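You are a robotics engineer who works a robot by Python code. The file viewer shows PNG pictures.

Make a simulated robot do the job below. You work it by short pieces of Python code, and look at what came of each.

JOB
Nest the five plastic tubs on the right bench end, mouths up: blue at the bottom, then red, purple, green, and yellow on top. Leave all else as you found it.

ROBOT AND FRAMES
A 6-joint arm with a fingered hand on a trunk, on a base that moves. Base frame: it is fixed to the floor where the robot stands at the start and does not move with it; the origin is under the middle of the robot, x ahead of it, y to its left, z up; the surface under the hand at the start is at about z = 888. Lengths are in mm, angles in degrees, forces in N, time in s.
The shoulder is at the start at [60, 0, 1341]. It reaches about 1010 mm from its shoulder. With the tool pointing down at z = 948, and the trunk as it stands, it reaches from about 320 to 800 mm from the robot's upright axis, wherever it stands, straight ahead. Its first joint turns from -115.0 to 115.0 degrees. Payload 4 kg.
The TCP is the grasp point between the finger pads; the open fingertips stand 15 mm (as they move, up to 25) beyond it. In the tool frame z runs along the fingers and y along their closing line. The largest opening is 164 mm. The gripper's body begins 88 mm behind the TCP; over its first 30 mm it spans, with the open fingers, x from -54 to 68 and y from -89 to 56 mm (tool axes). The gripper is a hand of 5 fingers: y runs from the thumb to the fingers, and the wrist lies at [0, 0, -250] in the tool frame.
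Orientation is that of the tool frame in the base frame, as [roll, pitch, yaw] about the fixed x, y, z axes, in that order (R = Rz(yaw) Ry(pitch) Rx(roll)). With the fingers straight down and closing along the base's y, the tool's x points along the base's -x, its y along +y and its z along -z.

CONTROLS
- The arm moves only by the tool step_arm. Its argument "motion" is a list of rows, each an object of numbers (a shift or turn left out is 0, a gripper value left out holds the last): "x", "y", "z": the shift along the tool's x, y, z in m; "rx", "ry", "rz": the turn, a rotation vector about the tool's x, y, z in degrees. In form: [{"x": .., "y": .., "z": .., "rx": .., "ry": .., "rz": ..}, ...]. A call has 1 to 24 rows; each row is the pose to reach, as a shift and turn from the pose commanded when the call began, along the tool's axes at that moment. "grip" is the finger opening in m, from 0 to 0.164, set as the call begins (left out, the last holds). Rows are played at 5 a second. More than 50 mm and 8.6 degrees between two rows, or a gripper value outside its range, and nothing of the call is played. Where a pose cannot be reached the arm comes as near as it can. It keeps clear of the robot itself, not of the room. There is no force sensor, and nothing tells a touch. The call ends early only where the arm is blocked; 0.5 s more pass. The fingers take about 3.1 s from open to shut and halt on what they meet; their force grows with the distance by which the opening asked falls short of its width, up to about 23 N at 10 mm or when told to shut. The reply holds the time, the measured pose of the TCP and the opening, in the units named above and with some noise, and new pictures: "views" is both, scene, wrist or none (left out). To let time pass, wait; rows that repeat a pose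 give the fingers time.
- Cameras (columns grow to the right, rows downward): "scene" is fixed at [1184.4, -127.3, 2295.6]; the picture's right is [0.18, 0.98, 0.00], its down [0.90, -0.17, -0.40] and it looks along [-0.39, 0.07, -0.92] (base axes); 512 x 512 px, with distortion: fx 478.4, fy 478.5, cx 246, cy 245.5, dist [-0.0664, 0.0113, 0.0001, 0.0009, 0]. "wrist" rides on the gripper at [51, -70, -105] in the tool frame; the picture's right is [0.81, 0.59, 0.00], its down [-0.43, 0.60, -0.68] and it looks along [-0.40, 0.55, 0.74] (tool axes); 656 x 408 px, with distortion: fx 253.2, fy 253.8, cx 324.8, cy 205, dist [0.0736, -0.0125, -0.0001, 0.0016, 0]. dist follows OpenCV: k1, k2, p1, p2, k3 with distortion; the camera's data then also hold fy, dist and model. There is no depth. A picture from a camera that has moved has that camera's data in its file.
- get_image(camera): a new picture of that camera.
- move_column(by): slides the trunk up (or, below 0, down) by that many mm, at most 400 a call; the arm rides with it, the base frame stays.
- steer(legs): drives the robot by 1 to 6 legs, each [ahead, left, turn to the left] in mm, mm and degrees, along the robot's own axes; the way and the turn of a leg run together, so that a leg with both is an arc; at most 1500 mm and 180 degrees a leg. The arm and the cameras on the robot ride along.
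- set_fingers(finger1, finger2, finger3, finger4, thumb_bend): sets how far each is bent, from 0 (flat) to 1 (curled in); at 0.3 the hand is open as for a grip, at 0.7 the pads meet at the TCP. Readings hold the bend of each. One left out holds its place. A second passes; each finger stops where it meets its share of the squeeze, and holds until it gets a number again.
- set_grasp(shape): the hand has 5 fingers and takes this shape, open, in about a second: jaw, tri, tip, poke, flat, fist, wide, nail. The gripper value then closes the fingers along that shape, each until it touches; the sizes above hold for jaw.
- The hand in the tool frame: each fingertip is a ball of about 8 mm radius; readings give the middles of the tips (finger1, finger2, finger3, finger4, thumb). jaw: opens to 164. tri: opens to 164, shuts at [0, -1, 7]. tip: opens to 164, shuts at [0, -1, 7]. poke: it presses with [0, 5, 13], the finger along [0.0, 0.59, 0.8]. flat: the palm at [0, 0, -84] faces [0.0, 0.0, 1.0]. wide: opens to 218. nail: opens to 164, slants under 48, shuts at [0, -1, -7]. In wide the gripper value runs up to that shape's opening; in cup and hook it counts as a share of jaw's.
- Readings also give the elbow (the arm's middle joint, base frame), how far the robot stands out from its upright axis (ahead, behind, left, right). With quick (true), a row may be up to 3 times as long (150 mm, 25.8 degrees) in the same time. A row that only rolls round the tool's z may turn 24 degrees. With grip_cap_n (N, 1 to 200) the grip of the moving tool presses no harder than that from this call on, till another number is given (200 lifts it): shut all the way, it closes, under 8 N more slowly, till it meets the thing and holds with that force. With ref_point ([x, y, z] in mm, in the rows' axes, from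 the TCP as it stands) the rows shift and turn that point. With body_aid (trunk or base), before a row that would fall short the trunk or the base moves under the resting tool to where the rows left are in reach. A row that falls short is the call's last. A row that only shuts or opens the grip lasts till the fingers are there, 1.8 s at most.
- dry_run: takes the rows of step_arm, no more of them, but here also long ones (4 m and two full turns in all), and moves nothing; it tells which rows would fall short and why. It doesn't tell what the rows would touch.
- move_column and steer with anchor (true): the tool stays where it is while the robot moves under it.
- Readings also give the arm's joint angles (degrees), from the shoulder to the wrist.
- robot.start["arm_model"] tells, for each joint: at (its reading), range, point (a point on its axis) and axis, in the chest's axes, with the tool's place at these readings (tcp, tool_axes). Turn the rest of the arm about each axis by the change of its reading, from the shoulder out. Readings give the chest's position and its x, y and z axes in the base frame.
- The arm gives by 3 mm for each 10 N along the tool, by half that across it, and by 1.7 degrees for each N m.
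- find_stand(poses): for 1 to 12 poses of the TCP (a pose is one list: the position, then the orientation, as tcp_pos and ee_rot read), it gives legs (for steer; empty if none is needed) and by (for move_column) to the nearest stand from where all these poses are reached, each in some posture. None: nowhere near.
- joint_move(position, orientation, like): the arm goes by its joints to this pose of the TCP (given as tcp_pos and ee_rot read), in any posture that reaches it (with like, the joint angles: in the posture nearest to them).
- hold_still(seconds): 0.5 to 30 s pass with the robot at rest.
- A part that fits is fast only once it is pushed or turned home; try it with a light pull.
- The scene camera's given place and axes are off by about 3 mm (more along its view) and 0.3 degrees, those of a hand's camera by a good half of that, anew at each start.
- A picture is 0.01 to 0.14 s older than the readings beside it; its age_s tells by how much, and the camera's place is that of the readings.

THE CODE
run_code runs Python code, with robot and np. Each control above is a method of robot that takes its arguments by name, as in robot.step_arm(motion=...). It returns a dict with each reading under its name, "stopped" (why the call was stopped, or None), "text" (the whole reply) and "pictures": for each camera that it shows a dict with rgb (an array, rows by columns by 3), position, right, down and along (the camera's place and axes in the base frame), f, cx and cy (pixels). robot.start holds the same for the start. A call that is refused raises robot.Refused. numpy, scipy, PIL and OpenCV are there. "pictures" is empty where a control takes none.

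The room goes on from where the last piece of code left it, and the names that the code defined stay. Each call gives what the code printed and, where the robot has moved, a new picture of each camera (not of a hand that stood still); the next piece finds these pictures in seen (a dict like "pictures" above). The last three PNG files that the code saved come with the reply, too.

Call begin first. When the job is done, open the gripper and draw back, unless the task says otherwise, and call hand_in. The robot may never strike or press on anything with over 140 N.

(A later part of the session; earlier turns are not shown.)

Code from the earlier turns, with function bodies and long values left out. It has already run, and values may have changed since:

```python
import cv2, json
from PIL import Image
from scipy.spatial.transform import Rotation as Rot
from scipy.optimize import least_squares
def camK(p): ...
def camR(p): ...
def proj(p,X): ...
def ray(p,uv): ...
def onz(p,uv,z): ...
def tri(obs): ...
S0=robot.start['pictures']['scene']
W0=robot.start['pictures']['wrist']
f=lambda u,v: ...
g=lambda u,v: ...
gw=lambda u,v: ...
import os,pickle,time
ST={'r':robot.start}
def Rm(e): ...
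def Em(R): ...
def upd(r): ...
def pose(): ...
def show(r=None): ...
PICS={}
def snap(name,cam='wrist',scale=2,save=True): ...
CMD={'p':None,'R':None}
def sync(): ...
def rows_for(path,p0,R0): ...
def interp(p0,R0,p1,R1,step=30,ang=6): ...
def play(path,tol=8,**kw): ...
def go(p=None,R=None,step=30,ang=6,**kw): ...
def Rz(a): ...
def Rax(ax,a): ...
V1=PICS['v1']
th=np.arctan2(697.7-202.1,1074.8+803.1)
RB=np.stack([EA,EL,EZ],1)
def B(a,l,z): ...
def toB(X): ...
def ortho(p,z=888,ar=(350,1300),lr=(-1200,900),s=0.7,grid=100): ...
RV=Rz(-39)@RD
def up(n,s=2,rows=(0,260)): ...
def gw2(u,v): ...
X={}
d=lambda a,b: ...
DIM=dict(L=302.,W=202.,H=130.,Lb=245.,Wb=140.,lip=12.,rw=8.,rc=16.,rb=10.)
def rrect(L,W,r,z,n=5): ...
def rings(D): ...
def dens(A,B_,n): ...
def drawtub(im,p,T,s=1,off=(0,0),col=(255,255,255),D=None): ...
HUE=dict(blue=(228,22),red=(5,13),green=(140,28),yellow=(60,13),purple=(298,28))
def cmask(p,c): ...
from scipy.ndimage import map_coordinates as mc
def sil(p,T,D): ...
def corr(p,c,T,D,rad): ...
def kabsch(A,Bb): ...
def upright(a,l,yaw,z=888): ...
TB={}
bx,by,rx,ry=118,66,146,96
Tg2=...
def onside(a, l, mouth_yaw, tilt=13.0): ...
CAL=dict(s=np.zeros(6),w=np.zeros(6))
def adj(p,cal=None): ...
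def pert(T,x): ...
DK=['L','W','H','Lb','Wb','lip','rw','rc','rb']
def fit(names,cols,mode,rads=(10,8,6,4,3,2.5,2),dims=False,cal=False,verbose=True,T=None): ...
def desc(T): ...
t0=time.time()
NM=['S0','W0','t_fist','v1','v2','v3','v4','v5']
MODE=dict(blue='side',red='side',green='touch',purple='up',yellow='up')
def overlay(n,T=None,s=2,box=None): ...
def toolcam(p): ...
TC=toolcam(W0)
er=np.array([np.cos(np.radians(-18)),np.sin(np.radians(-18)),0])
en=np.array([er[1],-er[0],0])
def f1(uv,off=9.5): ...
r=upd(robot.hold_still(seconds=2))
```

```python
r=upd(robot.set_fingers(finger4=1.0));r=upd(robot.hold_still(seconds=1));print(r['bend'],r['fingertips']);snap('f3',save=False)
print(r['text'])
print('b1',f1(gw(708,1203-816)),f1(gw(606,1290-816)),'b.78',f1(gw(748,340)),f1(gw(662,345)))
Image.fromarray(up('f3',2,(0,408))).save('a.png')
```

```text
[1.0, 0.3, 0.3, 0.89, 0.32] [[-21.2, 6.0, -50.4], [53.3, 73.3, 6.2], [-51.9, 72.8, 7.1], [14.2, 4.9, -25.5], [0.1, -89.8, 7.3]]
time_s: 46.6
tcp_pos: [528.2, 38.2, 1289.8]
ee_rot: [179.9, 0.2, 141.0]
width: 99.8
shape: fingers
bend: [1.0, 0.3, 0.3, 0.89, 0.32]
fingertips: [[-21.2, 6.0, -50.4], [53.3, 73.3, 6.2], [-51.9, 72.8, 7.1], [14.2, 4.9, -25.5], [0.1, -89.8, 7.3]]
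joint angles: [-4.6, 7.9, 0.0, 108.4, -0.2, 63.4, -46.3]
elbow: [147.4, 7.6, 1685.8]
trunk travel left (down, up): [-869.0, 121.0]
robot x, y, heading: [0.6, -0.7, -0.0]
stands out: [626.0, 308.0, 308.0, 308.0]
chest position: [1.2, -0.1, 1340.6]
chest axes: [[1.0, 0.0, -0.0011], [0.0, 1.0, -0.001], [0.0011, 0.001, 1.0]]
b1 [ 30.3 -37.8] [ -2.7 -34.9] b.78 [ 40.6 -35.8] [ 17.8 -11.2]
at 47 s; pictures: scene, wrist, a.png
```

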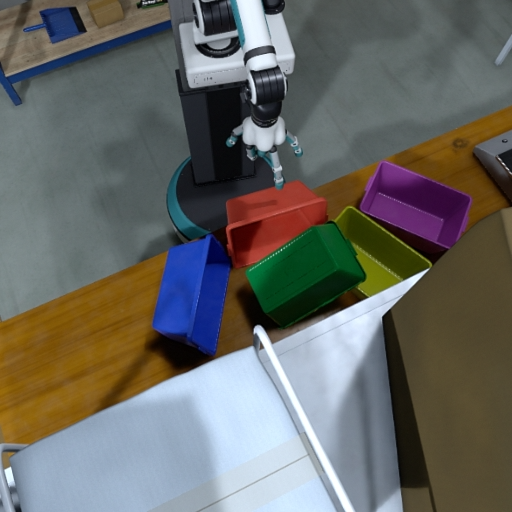

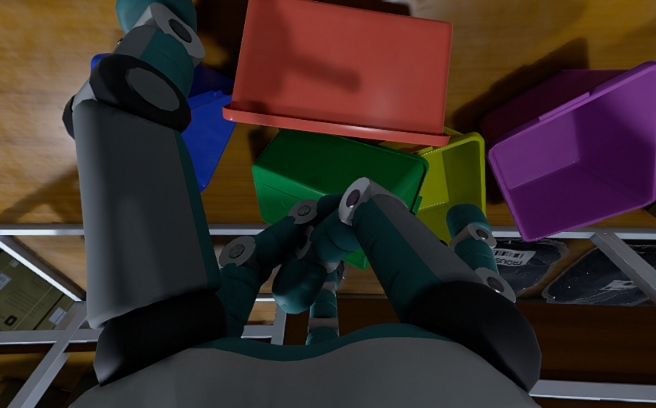

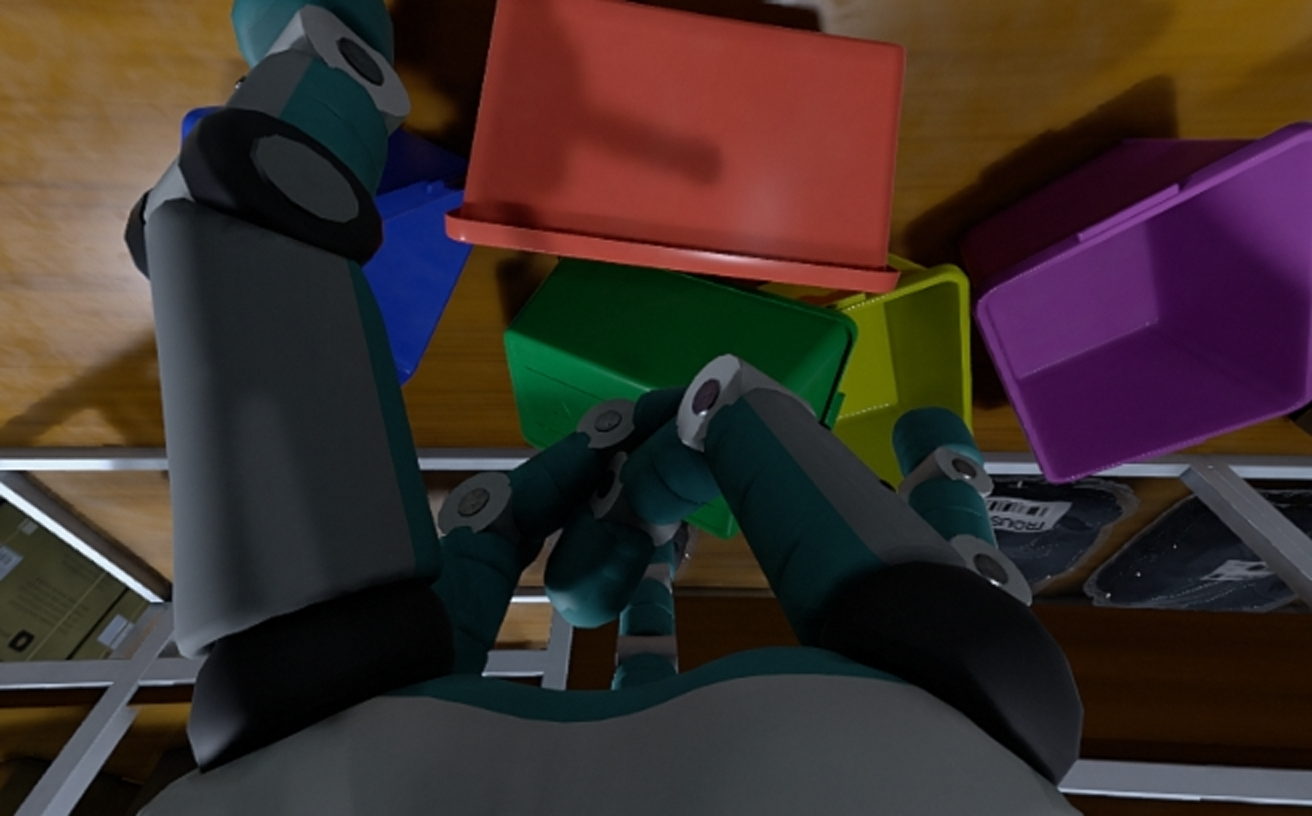

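```python
AM=robot.start['arm_model'];JI=[0,1,3,4,5,6]
AT=np.array(AM['at'])[JI];RNG=np.array(AM['range'])[JI];JP=np.array(AM['point'])[JI];JA=np.array(AM['axis'])[JI];JA/=np.linalg.norm(JA,axis=1,keepdims=True)
T0p=np.array(AM['tcp']);T0R=np.array(AM['tool_axes']).T
def chest(base=None):
    # base = (a,l,heading in bench frame,z of chest) or None for the present stand
    if base is None: r=ST['r'];return np.array(r['chest position']),np.array(r['chest axes']).T
    return B(base[0],base[1],base[3]),RB@Rz(base[2])
def fk(q,ch,full=False):
    R=np.eye(3);t=np.zeros(3);P_=[];A_=[]
    for i in range(6):
        P_.append(R@JP[i]+t);A_.append(R@JA[i])
        k=JA[i];a=np.radians(q[i]-AT[i]);K=np.array([[0,-k[2],k[1]],[k[2],0,-k[0]],[-k[1],k[0],0]]);Ri=np.eye(3)+np.sin(a)*K+(1-np.cos(a))*K@K
        t=t+R@(JP[i]-Ri@JP[i]);R=R@Ri
    p=ch[0]+ch[1]@(R@T0p+t);Rt=ch[1]@R@T0R
    if full: return p,Rt,np.array(P_)@ch[1].T+ch[0],np.array(A_)@ch[1].T
    return p,Rt
def ik(p,R,q,ch,n=40):
    q=np.array(q,float)
    for _ in range(n):
        p1,R1,P_,A_=fk(q,ch,True);e=np.r_[p-p1,Rot.from_matrix(R@R1.T).as_rotvec()*300]
        if np.linalg.norm(e)<.05: break
        J=np.vstack([np.cross(A_,p1-P_).T,A_.T*300]);dq=np.degrees(J.T@np.linalg.solve(J@J.T+25*np.eye(6),e))
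        q+=dq*min(1,15/np.abs(dq).max())
    return q,np.linalg.norm(e)
def qnow(): return np.array(ST['r']['joint angles'])[JI]
def mkpath(keys,step=30,ang=6,start=None):
    p,R=start or (CMD['p'],CMD['R']);out=[]
    for p1,R1 in keys: out+=interp(p,R,np.array(p1,float),R1,step,ang);p,R=out[-1]
    return out
def ikpath(path,base=None,q=None,verbose=True):
    ch=chest(base);q=qnow() if q is None else q;Q=[];em=0
    for p,R in path: q,e=ik(p,R,q,ch);Q.append(q);em=max(em,e)
    Q=np.array(Q);mg=np.minimum(Q-RNG[:,0],RNG[:,1]-Q).min(0)
    if verbose: print('err %.1f'%em,'first',Q[0],'last',Q[-1],'margin',mg,'min|q6| %.0f'%np.abs(Q[:,4]).min(),'maxstep %.0f'%(np.abs(np.diff(Q,axis=0)).max() if len(Q)>1 else 0))
    return Q
# hand
FA=np.radians([-18,54,126,198,-90]);BT=[0,.15,.3,.7,.78,.89,1.];RT=[119,108.5,90.5,8,-2.5,-14,-22];ZT=[-12,-4.4,7,7,-6,-25.5,-50]
def finger2d(b):
    tip=np.array([np.interp(b,BT,RT),np.interp(b,BT,ZT)]);root=np.array([44,-90.]);Ls=[54.5,33,21];dist=np.linalg.norm(tip-root)
    def ch(a,f): an=a-np.array([0,f,1.75*f]);return np.cumsum(np.c_[np.sin(an),np.cos(an)]*np.array(Ls)[:,None],0)
    fs=np.linspace(0,1.6,81);ds=[np.linalg.norm(ch(0,f)[-1]) for f in fs];f=np.interp(-dist,-np.array(ds),fs)
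    e=ch(0,f)[-1];a=np.arctan2(*(tip-root))-np.arctan2(*e);return np.vstack([root,root+ch(a,f)])
def hand(bends):
    S=[];nm=[]
    for i,b in enumerate(bends):
        J=finger2d(b);J3=np.c_[J[:,0]*np.cos(FA[i]),J[:,0]*np.sin(FA[i]),J[:,1]]
        for k,(n,r) in enumerate(((9,10),(6,9),(5,8))):
            for x in dens(J3[k],J3[k+1],n): S.append([*x,r+(1 if i==4 and k==0 else 0)]);nm.append('%s.%d'%('1234T'[i],k))
    for a in np.arange(0,6.28,.4):
        for z in (-104,-125): S.append([38*np.cos(a),38*np.sin(a),z,20]);nm.append('palm')
    S.append([0,0,-104,20]);nm.append('palm');S.append([55,-76,-115,24]);nm.append('cam');S.append([40,-55,-140,20]);nm.append('cam')
    for z in (-170,-200,-230,-260): S.append([0,0,z,52]);nm.append('wrist')
    return np.array(S),nm
from scipy.spatial import cKDTree
def tubcloud(D=DIM):
    def ring(L,W,r,z,ds=2.5):
        v=rrect(L,W,r,z,6);return np.vstack([dens(v[i],v[(i+1)%len(v)],max(2,int(np.linalg.norm(v[i]-v[(i+1)%len(v)])/ds)+1))[:-1] for i in range(len(v))])
    o=[];Lt=D['L']-2*D['rw'];Wt=D['W']-2*D['rw']
    for z in np.arange(0,D['H']+.1,2.5):
        t=z/D['H']
        for w in (0,5): o.append(ring(D['Lb']+(Lt-D['Lb'])*t-w,D['Wb']+(Wt-D['Wb'])*t-w,D['rb'],z))
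    for z in np.linspace(D['H']-D['lip'],D['H'],5):
        for w in (0,6): o.append(ring(D['L']-w,D['W']-w,D['rc'],z))
    xx,yy=np.meshgrid(np.arange(-118,119,3),np.arange(-66,67,3));o.append(np.c_[xx.ravel(),yy.ravel(),0*xx.ravel()])
    for s in (1,-1):
        for x in (155,160): o.append(dens(np.array([s*x,-35,126.]),np.array([s*x,35,126.]),25))
    return np.vstack(o)
CL=tubcloud();KD=cKDTree(CL)
def clear(p,R,bends,T=None,only=None):
    S,nm=hand(bends) if not isinstance(bends,tuple) else bends;Xw=S[:,:3]@R.T+p;out={}
    for c,(Rt,t) in (TB if T is None else T).items():
        if only and c not in only: continue
        d=KD.query((Xw-t)@Rt)[0]-S[:,3];k=d.argmin();out[c]=(round(float(d[k]),1),nm[k])
    xb=toB(Xw);d=xb[:,2]-S[:,3]-888+np.where(xb[:,0]+S[:,3]<470,999,0);k=d.argmin();out['bench']=(round(float(d[k])),nm[k])
    d=975-xb[:,0]-S[:,3];k=d.argmin();out['rack']=(round(float(d[k])),nm[k])
    return out
def perfinger(p,R,bends,T):
    S,nm=hand(bends);Xw=S[:,:3]@R.T+p;d=KD.query((Xw-T[1])@T[0])[0]-S[:,3];o={}
    for n,x in zip(nm,d): o[n]=round(float(min(o.get(n,999),x)),1)
    return o
def mkR(z,y):
    z=np.array(z,float);z/=np.linalg.norm(z);y=np.array(y,float);y-=z*(y@z);y/=np.linalg.norm(y);return np.stack([np.cross(y,z),y,z],1)
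def gtop(T,xoff,ins=18,lean=0):
    R,t=T;s=1 if R[2,1]>0 else -1
    b=np.array([0,s*DIM['Wb']/2,0]);r=np.array([0,s*(DIM['W']/2-DIM['rw']),DIM['H']]);tw=(r-b)/np.linalg.norm(r-b);n=np.array([0,-s*tw[2],s*tw[1]])
    Rg=mkR(n,-tw)@Rax([1,0,0],lean);pg=(b+r)/2+Rg[:,2]*(ins-7)+Rg[:,0]*xoff
    return R@pg+t,R@Rg
print(fk(qnow(),chest())[0],pose()[0])
for xo in (-30,-40):
    pg,Rg=gtop(TB['blue'],xo);print(toB(pg),np.round(RB.T@Rg,2).tolist())
    print(clear(pg,Rg,[1,.15,.15,0,.25]));print(perfinger(pg,Rg,[1,.28,.28,0,.38],TB['blue']))
    pg,Rg=gtop(TB['red'],xo);print(toB(pg),clear(pg,Rg,[1,.15,.15,0,.25]))
```

```text
[ 525.9   36.9 1290.8] [ 528.2   38.2 1289.8]
[ 636.2 -385.5 1042.5] [[0.83, -0.51, 0.24], [-0.56, -0.74, 0.37], [-0.01, -0.44, -0.9]]
{'green': (96.4, 'T.2'), 'blue': (-0.5, '4.2'), 'red': (64.7, '4.2'), 'purple': (475.8, '4.2'), 'yellow': (283.0, 'T.2'), 'bench': (112, '2.2'), 'rack': (258, 'cam')}
{'1.0': 17.5, '1.1': 15.5, '1.2': 16.5, '2.0': 24.4, '2.1': -4.3, '2.2': -4.9, '3.0': 24.4, '3.1': -4.3, '3.2': -4.7, '4.0': 32.4, '4.1': 9.0, '4.2': -0.5, 'T.0': 18.9, 'T.1': 0.7, 'T.2': 2.6, 'palm': 67.2, 'cam': 73.6, 'wrist': 107.0}
[ 543.1  -40.1 1042.2] {'green': (44.7, 'T.2'), 'blue': (175.5, 'cam'), 'red': (-0.5, '4.2'), 'purple': (124.6, '4.2'), 'yellow': (75.9, '4.2'), 'bench': (112, '3.2'), 'rack': (336, 'T.2')}
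[ 627.9 -379.9 1042.6] [[0.83, -0.51, 0.24], [-0.56, -0.74, 0.37], [-0.01, -0.44, -0.9]]
{'green': (93.3, 'T.2'), 'blue': (7.5, '4.2'), 'red': (60.7, '4.2'), 'purple': (472.1, '4.2'), 'yellow': (278.5, 'T.2'), 'bench': (112, '2.2'), 'rack': (266, 'cam')}
{'1.0': 17.5, '1.1': 15.5, '1.2': 16.5, '2.0': 24.4, '2.1': -4.3, '2.2': -4.7, '3.0': 24.4, '3.1': -4.3, '3.2': -4.9, '4.0': 32.4, '4.1': 11.6, '4.2': 7.5, 'T.0': 18.9, 'T.1': 0.7, 'T.2': 2.6, 'palm': 67.2, 'cam': 73.6, 'wrist': 107.0}
[ 544.5  -30.2 1042.3] {'green': (42.6, 'T.2'), 'blue': (184.1, 'cam'), 'red': (7.5, '4.2'), 'purple': (116.1, '4.2'), 'yellow': (72.3, '4.2'), 'bench': (112, '3.2'), 'rack': (335, 'T.2')}
at 47 s; pictures: none, as the robot has not moved
```

```python
print('cardboard',toB(onz(V1,[gw(210,130),gw(190,260),gw(460,285),gw(418,368)],0)))
print('yellow line',toB(onz(V1,[gw(0,285),gw(380,440)],0)),'leg foot',toB(onz(V1,[gw(524,215)],0)))
Image.fromarray(np.vstack([ortho(V1,0,(-700,900),(-1900,500),0.45,200),ortho(S0,0,(-700,900),(-1900,500),0.45,200)])).save('a.png')
def gtop2(T,xoff=-40,ins=16,lean=0):
    p,R=gtop(T,xoff,ins,lean);return p+R[:,1]*7,R
base=(40,-400,0,1341)
for c in('blue','red'):
    pg,Rg=gtop2(TB[c]);print(c,perfinger(pg,Rg,[1,.33,.33,0,.33],TB[c]))
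    for q0 in ([0,20,90,0,60,100],[0,20,90,0,60,-150]): ikpath([(pg,Rg)],base,q0)
for a,l in((720,-520),(800,-520),(720,-620)):
    T=onside(a-70,l,180);pg,Rg=gtop2(T);print(toB(pg),clear(pg,Rg,[1,.15,.15,0,.2],T={'x':T}));ikpath([(pg,Rg),(pg+[0,0,60],Rg)],base,[0,20,90,0,60,0])
```

```text
cardboard [[ -158.1 -1286.1     0. ]
 [ -143.3 -1680.8     0. ]
 [  432.4 -1290.3     0. ]
 [  457.2 -1657.      0. ]]
yellow line [[ -505.6 -2085.6     0. ]
 [  482.9 -2069.3     0. ]] leg foot [[ 474.1 -997.4    0. ]]
blue {'1.0': 19.6, '1.1': 17.5, '1.2': 18.5, '2.0': 26.9, '2.1': -0.6, '2.2': -4.8, '3.0': 26.9, '3.1': -0.7, '3.2': -4.7, '4.0': 34.4, '4.1': 13.9, '4.2': 9.7, 'T.0': 19.4, 'T.1': -1.2, 'T.2': -0.2, 'palm': 71.0, 'cam': 74.5, 'wrist': 109.0}
err 0.0 first [  9.4  36.8 114.1  54.4  29.5  66.4] last [  9.4  36.8 114.1  54.4  29.5  66.4] margin [102.6  54.8  32.9 109.6  51.5 105.6] min|q6| 29 maxstep 0
err 0.0 first [   9.4   36.8  114.2   54.4   29.5 -293.6] last [   9.4   36.8  114.2   54.4   29.5 -293.6] margin [ 102.6   54.8   32.8  109.6   51.5 -121.6] min|q6| 29 maxstep 0
red {'1.0': 19.6, '1.1': 17.5, '1.2': 18.5, '2.0': 26.9, '2.1': -0.6, '2.2': -4.8, '3.0': 26.9, '3.1': -0.7, '3.2': -4.7, '4.0': 34.4, '4.1': 13.9, '4.2': 9.7, 'T.0': 19.4, 'T.1': -1.2, 'T.2': -0.2, 'palm': 71.0, 'cam': 74.5, 'wrist': 109.0}
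err 0.0 first [-49.2  40.1 107.5 -52.4  27.2 283.2] last [-49.2  40.1 107.5 -52.4  27.2 283.2] margin [  62.8   58.1   39.5  111.6   53.8 -111.2] min|q6| 27 maxstep 0
err 0.0 first [-49.2  40.1 107.5 -52.4  27.2 -76.8] last [-49.2  40.1 107.5 -52.4  27.2 -76.8] margin [ 62.8  58.1  39.5 111.6  53.8  95.2] min|q6| 27 maxstep 0
[ 747.7 -560.  1043.1] {'x': (9.7, '4.2'), 'bench': (115, '2.2'), 'rack': (68, 'wrist')}
err 15.0 first [ 12.   90.9   8.3  -5.  104.6 -12.3] last [ 12.   86.4   8.3  -5.2 109.1 -12.7] margin [100.   64.1   6.3 158.8 -28.1 159.3] min|q6| 105 maxstep 4
[ 827.7 -560.  1043.1] {'x': (9.7, '4.2'), 'bench': (115, '2.2'), 'rack': (-12, 'wrist')}
err 86.8 first [ 10.8  92.6   3.6  -4.2 106.6 -11.1] last [ 10.9  88.9   3.6  -4.3 110.8 -11.4] margin [101.1  62.4   1.6 159.7 -29.8 160.6] min|q6| 107 maxstep 4
[ 747.7 -660.  1043.1] {'x': (9.7, '4.2'), 'bench': (115, '2.2'), 'rack': (68, 'wrist')}
err 40.3 first [ 19.1  91.2   7.4  -7.7 104.2 -19.4] last [ 19.1  86.9   7.4  -7.9 108.5 -20. ] margin [ 92.9  63.8   5.4 156.1 -27.5 152. ] min|q6| 104 maxstep 4
at 47 s; pictures: a.png
```

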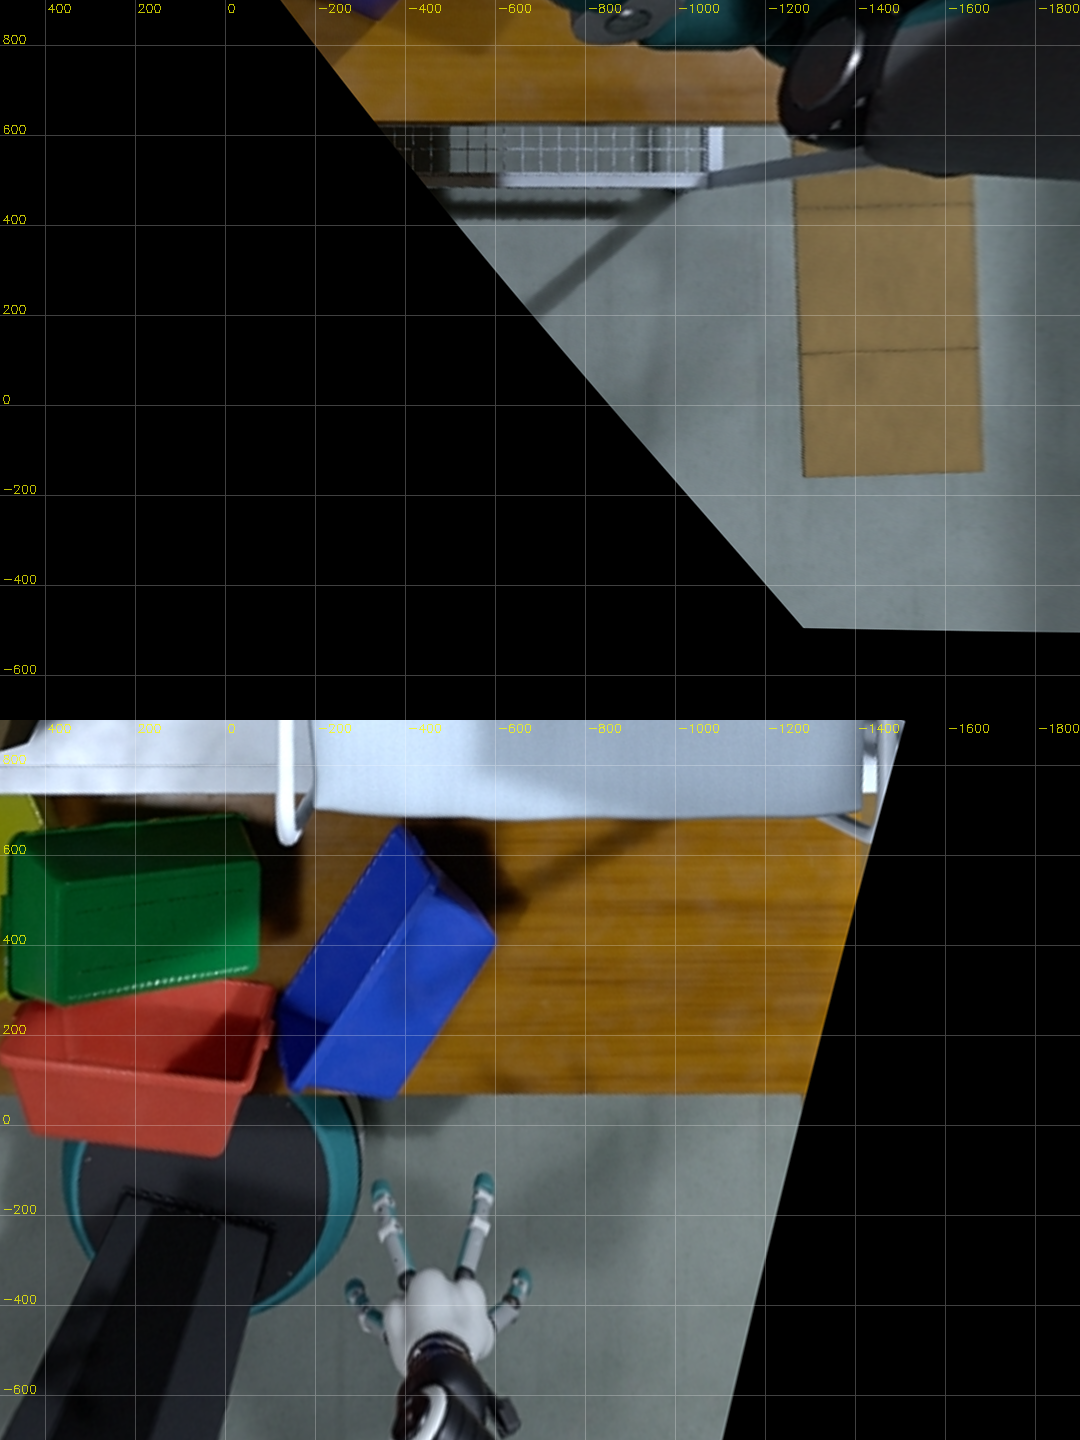

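```python
f=lambda u,v:((u+.5)/2.5-.5,(v+.5)/2.5-.5)
print('table behind: foot',toB(onz(S0,[f(45,262)],0)),'edge at z=300/800',toB(onz(S0,[f(15,192),f(425,55)],200)),toB(onz(S0,[f(15,192),f(425,55)],800)),'other leg',toB(onz(S0,[f(1243,162)],0)))
HULL=np.vstack(rings(DIM))
def tubpose(a,l,az,tilt,h,s=1):
    # pivot = middle of the lower bottom edge; s = sign of the tub's y that is up
    t=np.radians(tilt);zt=Rz(az)@np.array([np.sin(t),0,np.cos(t)]);xt=s*Rz(az)@np.array([0,1,0.]);R=RB@np.stack([xt,np.cross(zt,xt),zt],1)
    tt=B(a,l,0)-R@np.array([0,-s*DIM['Wb']/2,0]);tt[2]+=888+h-(HULL@R.T+tt)[:,2].min()
    return R,tt
def tubpar(T):
    R,t=T;s=1 if R[2,1]>0 else -1;pv=toB(R@np.array([0,-s*DIM['Wb']/2,0])+t);z=RB.T@R[:,2]
    return np.array([pv[0],pv[1],np.degrees(np.arctan2(z[1],z[0])),np.degrees(np.arccos(z[2])),(HULL@R.T+t)[:,2].min()-888]),s
def rel(T,p,R): return R.T@T[0],R.T@(T[1]-p)       # tub in the tool frame
def toolfor(T,G): R=T[0]@G[0].T;return T[1]-R@G[1],R
def held(G,p=None,R=None):
    if p is None: p,R=pose()
    return R@G[0],R@G[1]+p
def tubpath(pars,G,s,step=25,ang=5):
    out=[]
    for x0,x1 in zip(pars[:-1],pars[1:]):
        x0=np.array(x0,float);x1=np.array(x1,float);a=toolfor(tubpose(*x0,s),G);b=toolfor(tubpose(*x1,s),G)
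        n=max(1,int(np.ceil(max(1.2*np.linalg.norm(a[0]-b[0])/step,np.hypot(x1[2]-x0[2],x1[3]-x0[3])/ang))))
        out+=[toolfor(tubpose(*(x0+(x1-x0)*k/n),s),G) for k in range(1,n+1)]
    return out
x0,s=tubpar(TB['blue']);print(x0,s)
pg,Rg=gtop2(TB['blue']);G=rel(TB['blue'],pg,Rg)
for t in(10,12,14,16):
    p,R=toolfor(tubpose(720,-560,25,t,0,s),G);print(t,toB(p),np.round(toB(R[:,2]),2),clear(p,R,[1,.33,.33,0,.33],T={}))
for az in (20,35):
  path=[(pg-Rg[:,2]*100,Rg),(pg,Rg)]+tubpath([x0,x0+[0,-20,0,0,35],[720,-540,az,70,35],[720,-540,az,13,35],[720,-540,az,13,0]],G,s)
  for base in ((-100,-400,0,1341),(-100,-400,0,1200),(-150,-400,0,1150),(-100,-600,0,1150),(-50,-400,0,1100)):
    print(az,base,end=' ');ikpath(path,base,[0,40,100,30,30,70])
```

```text
table behind: foot [[-1230.9  -867.2     0. ]] edge at z=300/800 [[-1263.5  -844.3   200. ]
 [-1244.6   174.1   200. ]] [[-583.1 -724.3  800. ]
 [-569.7    2.5  800. ]] other leg [[-237.5 1999.7    0. ]]
[ 641.6 -428.4   55.8   75.6   -0.8] 1
10 [ 587.9 -577.5  972.7] [0.9 0.4 0. ] {'bench': (7, '2.1'), 'rack': (350, '2.2')}
12 [ 590.6 -576.2  977.1] [ 0.9  0.4 -0. ] {'bench': (12, '2.1'), 'rack': (350, '2.2')}
14 [ 593.6 -574.8  981.4] [ 0.9  0.4 -0.1] {'bench': (17, '2.1'), 'rack': (349, '2.2')}
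16 [ 596.6 -573.4  985.5] [ 0.9  0.4 -0.1] {'bench': (21, '2.2'), 'rack': (348, '2.2')}
20 (-100, -400, 0, 1341) err 0.0 first [11.1 40.4 89.4 34.5 45.6 89.5] last [ 30.   77.8  92.5 129.3  82.1   7.5] margin [82.  58.4 44.4 34.7 -1.1 52.8] min|q6| 24 maxstep 21
20 (-100, -400, 0, 1200) err 0.0 first [11.1 29.9 84.4 28.2 58.8 99.7] last [ 30.   56.1 108.5 128.6  78.5  12.1] margin [82.  47.9 34.8 35.4  2.5 41.2] min|q6| 29 maxstep 17
20 (-150, -400, 0, 1150) err 0.0 first [ 10.2  36.5  66.9  25.7  68.3 106.1] last [ 27.2  51.8 103.8 129.6  72.1  18.6] margin [84.8 53.3 41.1 34.4  8.9 33.1] min|q6| 31 maxstep 16
20 (-100, -600, 0, 1150) err 0.0 first [ -8.4  26.8  81.8  23.3  56.  122. ] last [  4.3  44.9 123.  155.   77.3   5.1] margin [100.6  42.4  21.7   9.    3.7  14.7] min|q6| 14 maxstep 32
20 (-50, -400, 0, 1100) err 0.0 first [ 12.1  17.8  87.4  26.2  67.4 103.4] last [ 33.5  37.9 122.9 124.5  77.1  15.8] margin [78.5 35.8 22.7 39.5  3.9 38.6] min|q6| 33 maxstep 14
35 (-100, -400, 0, 1341) err 0.0 first [11.1 40.4 89.4 34.5 45.6 89.5] last [ 36.5  82.7  75.8 106.7  81.8  20.6] margin [75.5 58.4 57.6 57.3 -0.8 70.6] min|q6| 37 maxstep 12
35 (-100, -400, 0, 1200) err 0.0 first [11.1 29.9 84.4 28.2 58.8 99.7] last [ 36.5  61.8  92.6 106.1  80.6  24.7] margin [75.5 47.9 49.6 57.9  0.4 60. ] min|q6| 44 maxstep 10
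35 (-150, -400, 0, 1150) err 0.0 first [ 10.2  36.5  66.9  25.7  68.3 106.1] last [ 33.6  58.9  87.1 107.1  76.8  32.4] margin [78.4 54.5 44.6 56.9  4.2 50.9] min|q6| 48 maxstep 10
35 (-100, -600, 0, 1150) err 0.0 first [ -8.4  26.8  81.8  23.3  56.  122. ] last [ 15.6  47.9 114.  127.6  77.   14.3] margin [96.4 44.8 30.6 36.4  4.  38.7] min|q6| 31 maxstep 16
35 (-50, -400, 0, 1100) err 0.0 first [ 12.1  17.8  87.4  26.2  67.4 103.4] last [ 39.9  44.7 107.3 102.6  81.5  27.4] margin [72.1 35.8 38.1 61.4 -0.5 57.4] min|q6| 49 maxstep 11
at 47 s; pictures: none, as the robot has not moved
```

```python
def basenow():
    x,y,h=ST['r']['robot x, y, heading'];b=toB([x,y,0]);return np.array([b[0],b[1],h-np.degrees(th),ST['r']['chest position'][2]])
def drive(a,l,h=0,anchor=False):
    b=basenow();legs=[]
    d=Rz(-b[2])@np.array([a-b[0],l-b[1],0])
    if np.hypot(d[0],d[1])>3: legs.append([float(d[0]),float(d[1]),0.])
    if abs(h-b[2])>1.5: legs.append([0.,0.,float(h-b[2])])
    if legs:
        r=upd(robot.steer(legs=legs,**({'anchor':True} if anchor else {})));upd(robot.hold_still(seconds=.5))
    sync();print('base',basenow(),'tcp',toB(pose()[0]))
def column(z,anchor=False):
    d=z-ST['r']['chest position'][2]
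    r=upd(robot.move_column(by=float(d),**({'anchor':True} if anchor else {})));upd(robot.hold_still(seconds=.5));sync();print('base',basenow(),'tcp',toB(pose()[0]))
drive(-150,-430,0)
show()
pre=pg-Rg[:,2]*170
path=mkpath([(pre,Rg)],30,6);ikpath(path)
print(min(min(v[0] for v in clear(p,R,[1,.15,.15,0,.2]).values()) for p,R in path))
print(robot.dry_run(motion=rows_for(path[::2],CMD['p'],CMD['R']))['text'])
```

```text
base [-151.7 -429.     0.3 1340.6] tcp [ 375.  -389.8 1290.3]
{'time_s': 50.6, 'tcp_pos': [462.1, -281.2, 1290.3], 'ee_rot': [-180.0, 0.3, 155.9], 'width': 99.8, 'bend': [1.0, 0.3, 0.3, 0.89, 0.32], 'joint angles': [-4.6, 7.8, 0.0, 108.4, -0.2, 63.5, -46.3], 'robot x, y, heading': [-37.2, -453.5, 15.1], 'chest position': [-35.7, -453.9, 1340.6]}
err 0.0 first [ -3.9  10.  106.4   0.8  64.4 -41.7] last [10.4 39.9 79.9 30.1 53.6 97.3] margin [101.4  28.   40.6 133.9  10.5  74.7] min|q6| 54 maxstep 6
149.9
every row is in reach
fingertips at the last pose, as now bent (base frame): [[646.0, -307.0, 1241.0], [710.0, -358.0, 1162.0], [608.0, -333.0, 1159.0], [682.0, -302.0, 1220.0], [691.0, -202.0, 1231.0]]
at 51 s; pictures: scene, wrist
```

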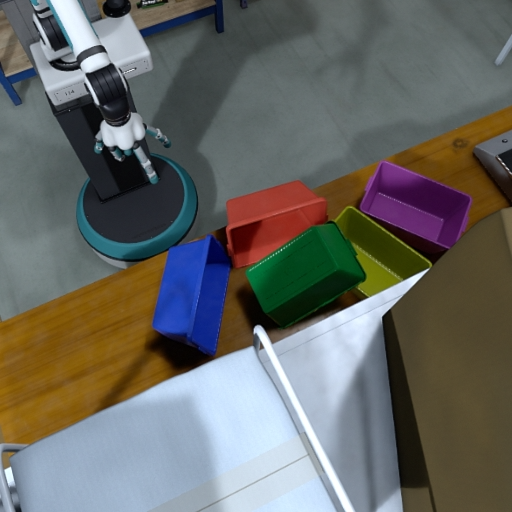

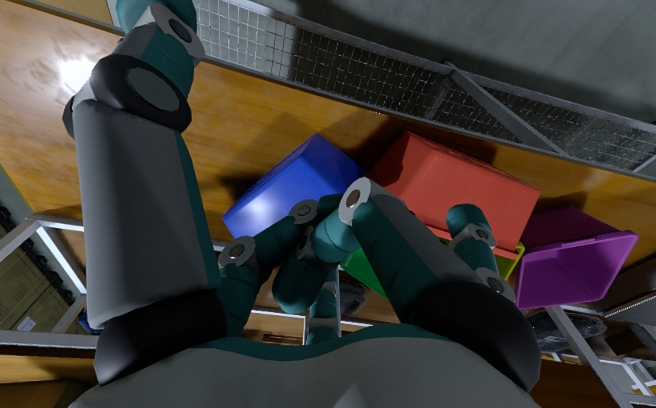

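```python
FN=['finger1','finger2','finger3','finger4','thumb_bend']
def fingers(b,tries=4,tol=.035,wait=.7):
    for _ in range(tries):
        cur=ST['r']['bend'];kw={n:float(x) for n,x,c in zip(FN,b,cur) if x is not None and (_==0 or (abs(x-c)>tol and not(n=='thumb_bend' and x<.3)))}
        if not kw: break
        upd(robot.set_fingers(**kw));upd(robot.hold_still(seconds=wait))
    print(ST['r']['bend'],ST['r']['fingertips'])
fingers([None,.15,.15,0,.2]);fingers([1,None,None,None,None])
print(play(path));upd(robot.hold_still(seconds=.5));snap('b1',save=False)
print(go(pg-Rg[:,2]*70));upd(robot.hold_still(seconds=.5));snap('b2',save=False);show()
Image.fromarray(np.vstack([overlay('b1'),overlay('b2')])).save('a.png')
T2=dict(TB);fit(['b1','b2'],['blue'],MODE,rads=(6,4,3,2),T=T2);print(desc(TB['blue']))
```

```text
[1.0, 0.15, 0.15, 0.0, 0.3] [[-20.2, 7.2, -47.0], [64.1, 88.4, -3.9], [-64.6, 87.0, -4.6], [-112.1, -35.4, -11.1], [0.6, -104.0, 0.3]]
[1.0, 0.15, 0.15, 0.0, 0.3] [[-20.2, 7.2, -47.0], [64.1, 88.4, -3.9], [-64.6, 87.0, -4.6], [-112.1, -35.4, -11.1], [0.6, -104.0, 0.3]]
True
True
{'time_s': 65.4, 'tcp_pos': [692.7, -242.4, 1105.8], 'ee_rot': [-154.6, 0.6, -19.1], 'width': 106.0, 'bend': [1.0, 0.15, 0.15, 0.0, 0.3], 'joint angles': [6.7, 49.5, 0.0, 76.9, 32.4, 46.5, 96.4], 'robot x, y, heading': [-37.2, -453.5, 15.0], 'chest position': [-33.7, -453.2, 1340.5]}
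blue bottom [ 633.2 -446.4  957.3] z-axis [0.543, 0.802, 0.248] x-axis [-0.829, 0.56, 0.004] yaw 146.0 [('b1', 96, 1.37), ('b2', 145, 0.35)]
bottom [ 632.6 -442.9  956. ] z-axis [0.544, 0.801, 0.249] x-axis [-0.829, 0.559, 0.01] yaw 146.0
at 65 s; pictures: scene, wrist, a.png
```

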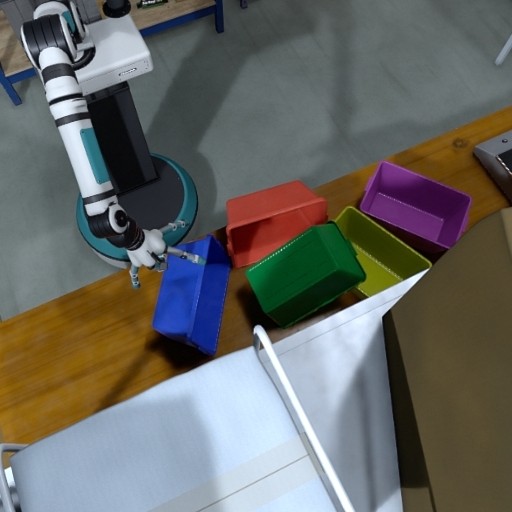

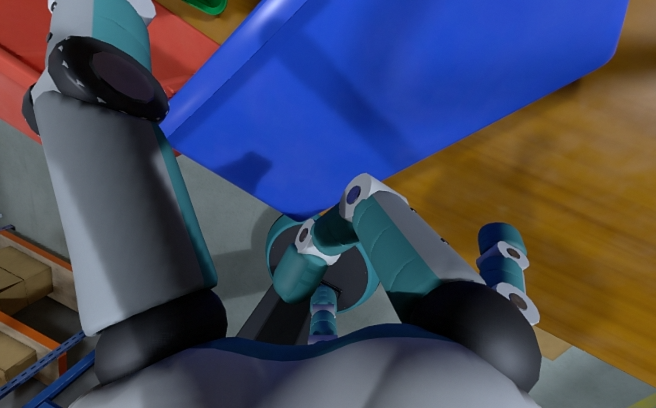

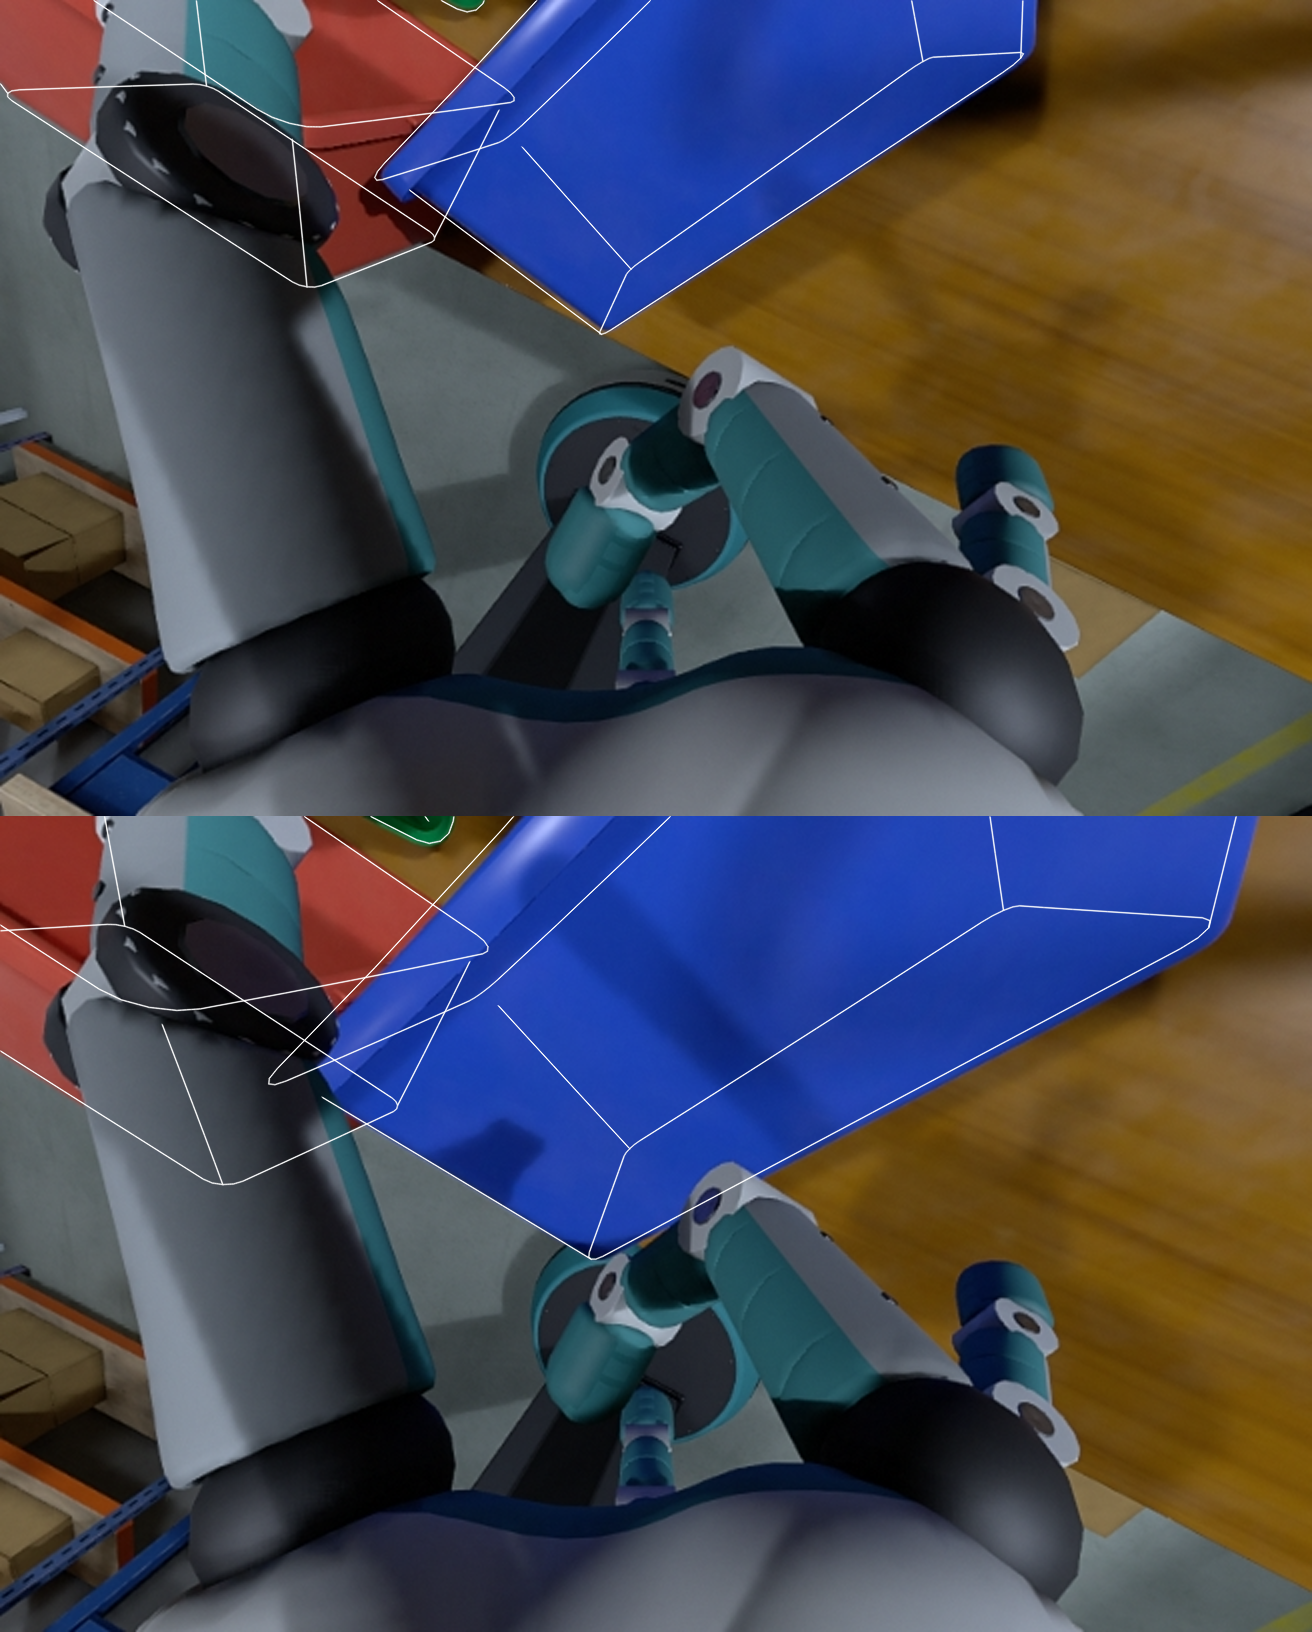

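```python
TB['blue']=T2['blue'];pg,Rg=gtop2(TB['blue'],-40,17)
print(go(pg,Rg,step=12));upd(robot.hold_still(seconds=.5));print(pose()[0]-pg)
snap('b3',save=False)
r=upd(robot.set_fingers(finger2=.5,finger3=.5,thumb_bend=.5));print(r['bend'],r['fingertips'])
r=upd(robot.hold_still(seconds=1.5));print(r['bend'],r['fingertips'])
snap('b4',save=False);snap('s',cam='scene',save=False)
Image.fromarray(np.vstack([overlay('b3'),overlay('b4')])).save('a.png')
Image.fromarray(overlay('s',None,5,(110,190,290,370))).save('b.png')
```

```text
True
[-0.3 -1.1 -0.2]
[1.0, 0.27, 0.26, 0.0, 0.34] [[-20.2, 7.2, -47.0], [53.6, 77.4, 3.7], [-54.5, 79.2, 3.2], [-112.1, -35.4, -11.1], [0.5, -76.6, 10.3]]
[1.0, 0.27, 0.25, 0.0, 0.34] [[-20.2, 7.2, -47.0], [52.1, 78.1, 3.8], [-55.2, 79.4, 3.1], [-112.1, -35.4, -11.1], [-0.1, -76.9, 10.2]]
at 70 s; pictures: scene, wrist, a.png, b.png
```

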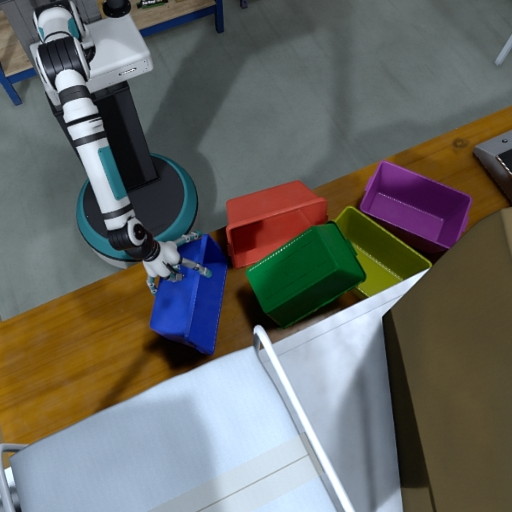

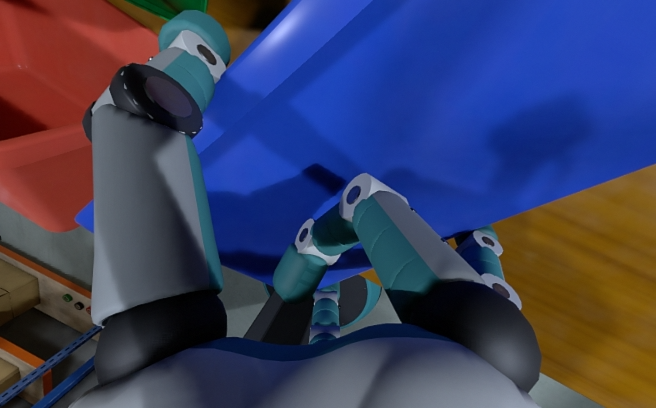

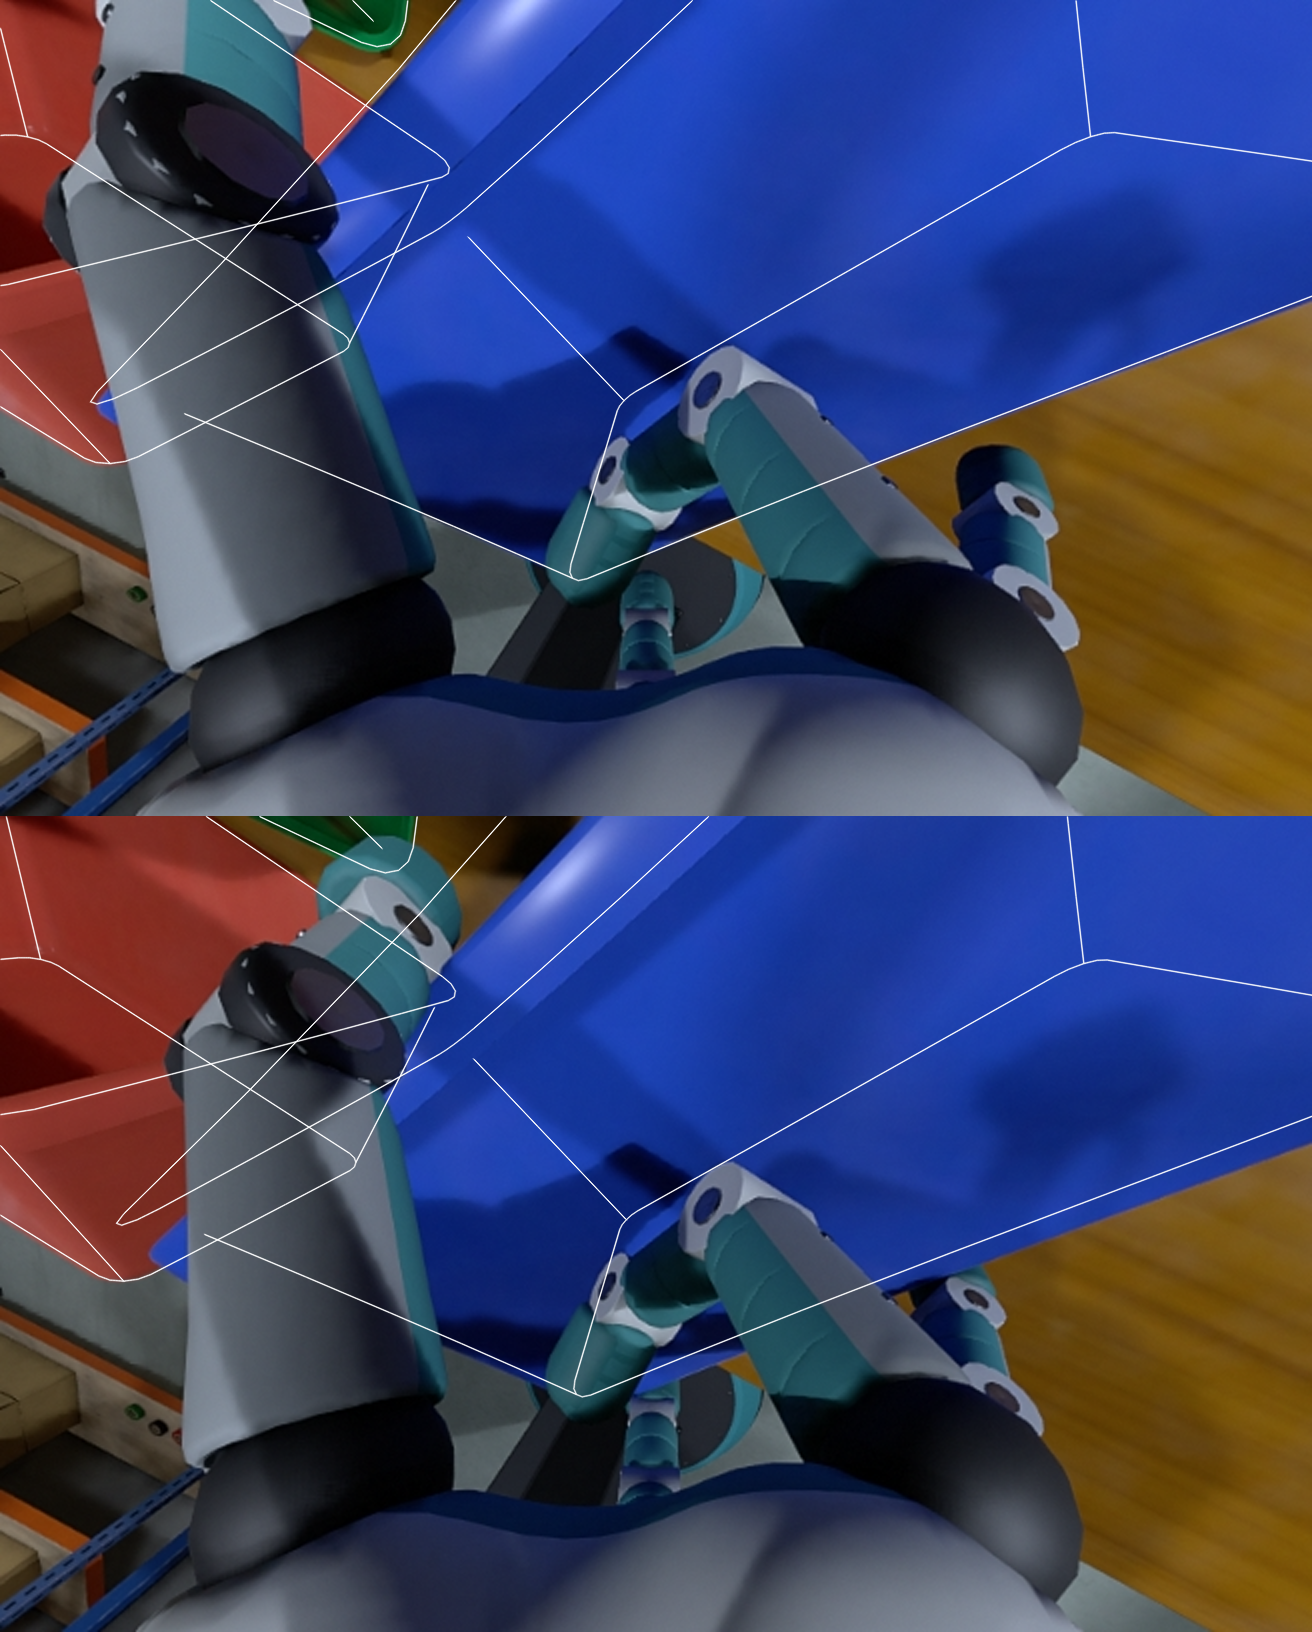

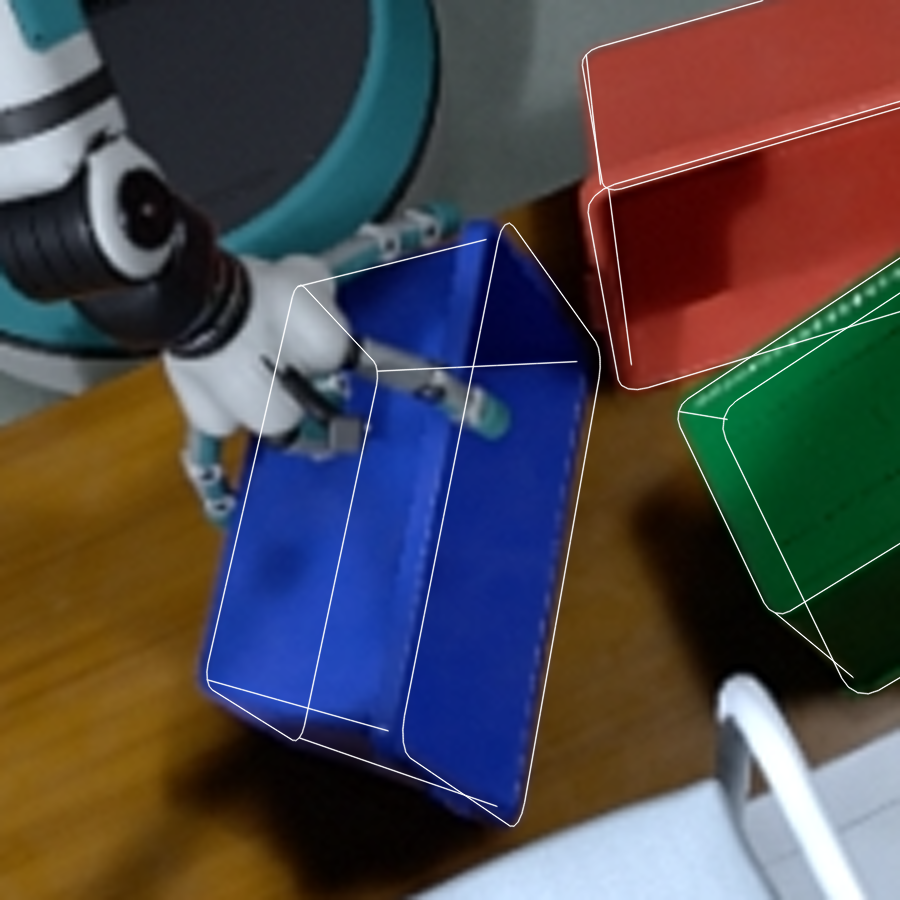

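```python
def refit(c,mode='free',rads=(10,7,5,3,2),extra=(),wr=True,name=None):
    name=name or 'r%d'%len(PICS)
    snap(name+'s',cam='scene',save=False);ns=[name+'s']
    if wr: snap(name+'w',save=False);ns.append(name+'w')
    fit(ns+list(extra),[c],{c:mode},rads=rads);return name
def view(name,cols=None,box=(0,130,400,450),s=3,fn='a.png'):
    T={c:TB[c] for c in (cols or TB)}
    a=overlay(name+'s',T,s,box);Image.fromarray(a).save(fn)
    if name+'w' in PICS: Image.fromarray(overlay(name+'w',T,2)).save('w_'+fn)
n=refit('blue','side');G=rel(TB['blue'],*pose());print(G[1],Em(G[0]))
print(go(CMD['p']+B(0,-8,25),step=5));r=upd(robot.hold_still(seconds=1));print(r['bend'],r['fingertips'])
TB['blue']=held(G);n2=refit('blue');G2=rel(TB['blue'],*pose());print(G2[1],Em(G2[0]))
view(n2,['blue'],(90,180,290,380),4)
```

```text
blue bottom [ 630.2 -452.   956.7] z-axis [0.529, 0.81, 0.251] x-axis [-0.836, 0.548, -0.005] yaw 146.8 [('r21s', 53, 0.43), ('r21w', 134, 0.3)]
[38.  84.1 58.4] [-79.    0.  179.3]
True
[1.0, 0.26, 0.24, 0.0, 0.34] [[-20.2, 7.2, -47.0], [52.0, 79.2, 3.4], [-54.7, 81.2, 2.5], [-112.1, -35.4, -11.1], [-0.1, -74.1, 10.9]]
blue bottom [ 628.4 -463.9  977.4] z-axis [0.533, 0.809, 0.247] x-axis [-0.836, 0.548, 0.008] yaw 146.7 [('r23s', 45, 0.62), ('r23w', 130, 0.24)]
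[39.1 86.8 57.4] [-78.8   0.3 179.4]
at 73 s; pictures: scene, wrist, a.png, w_a.png
```

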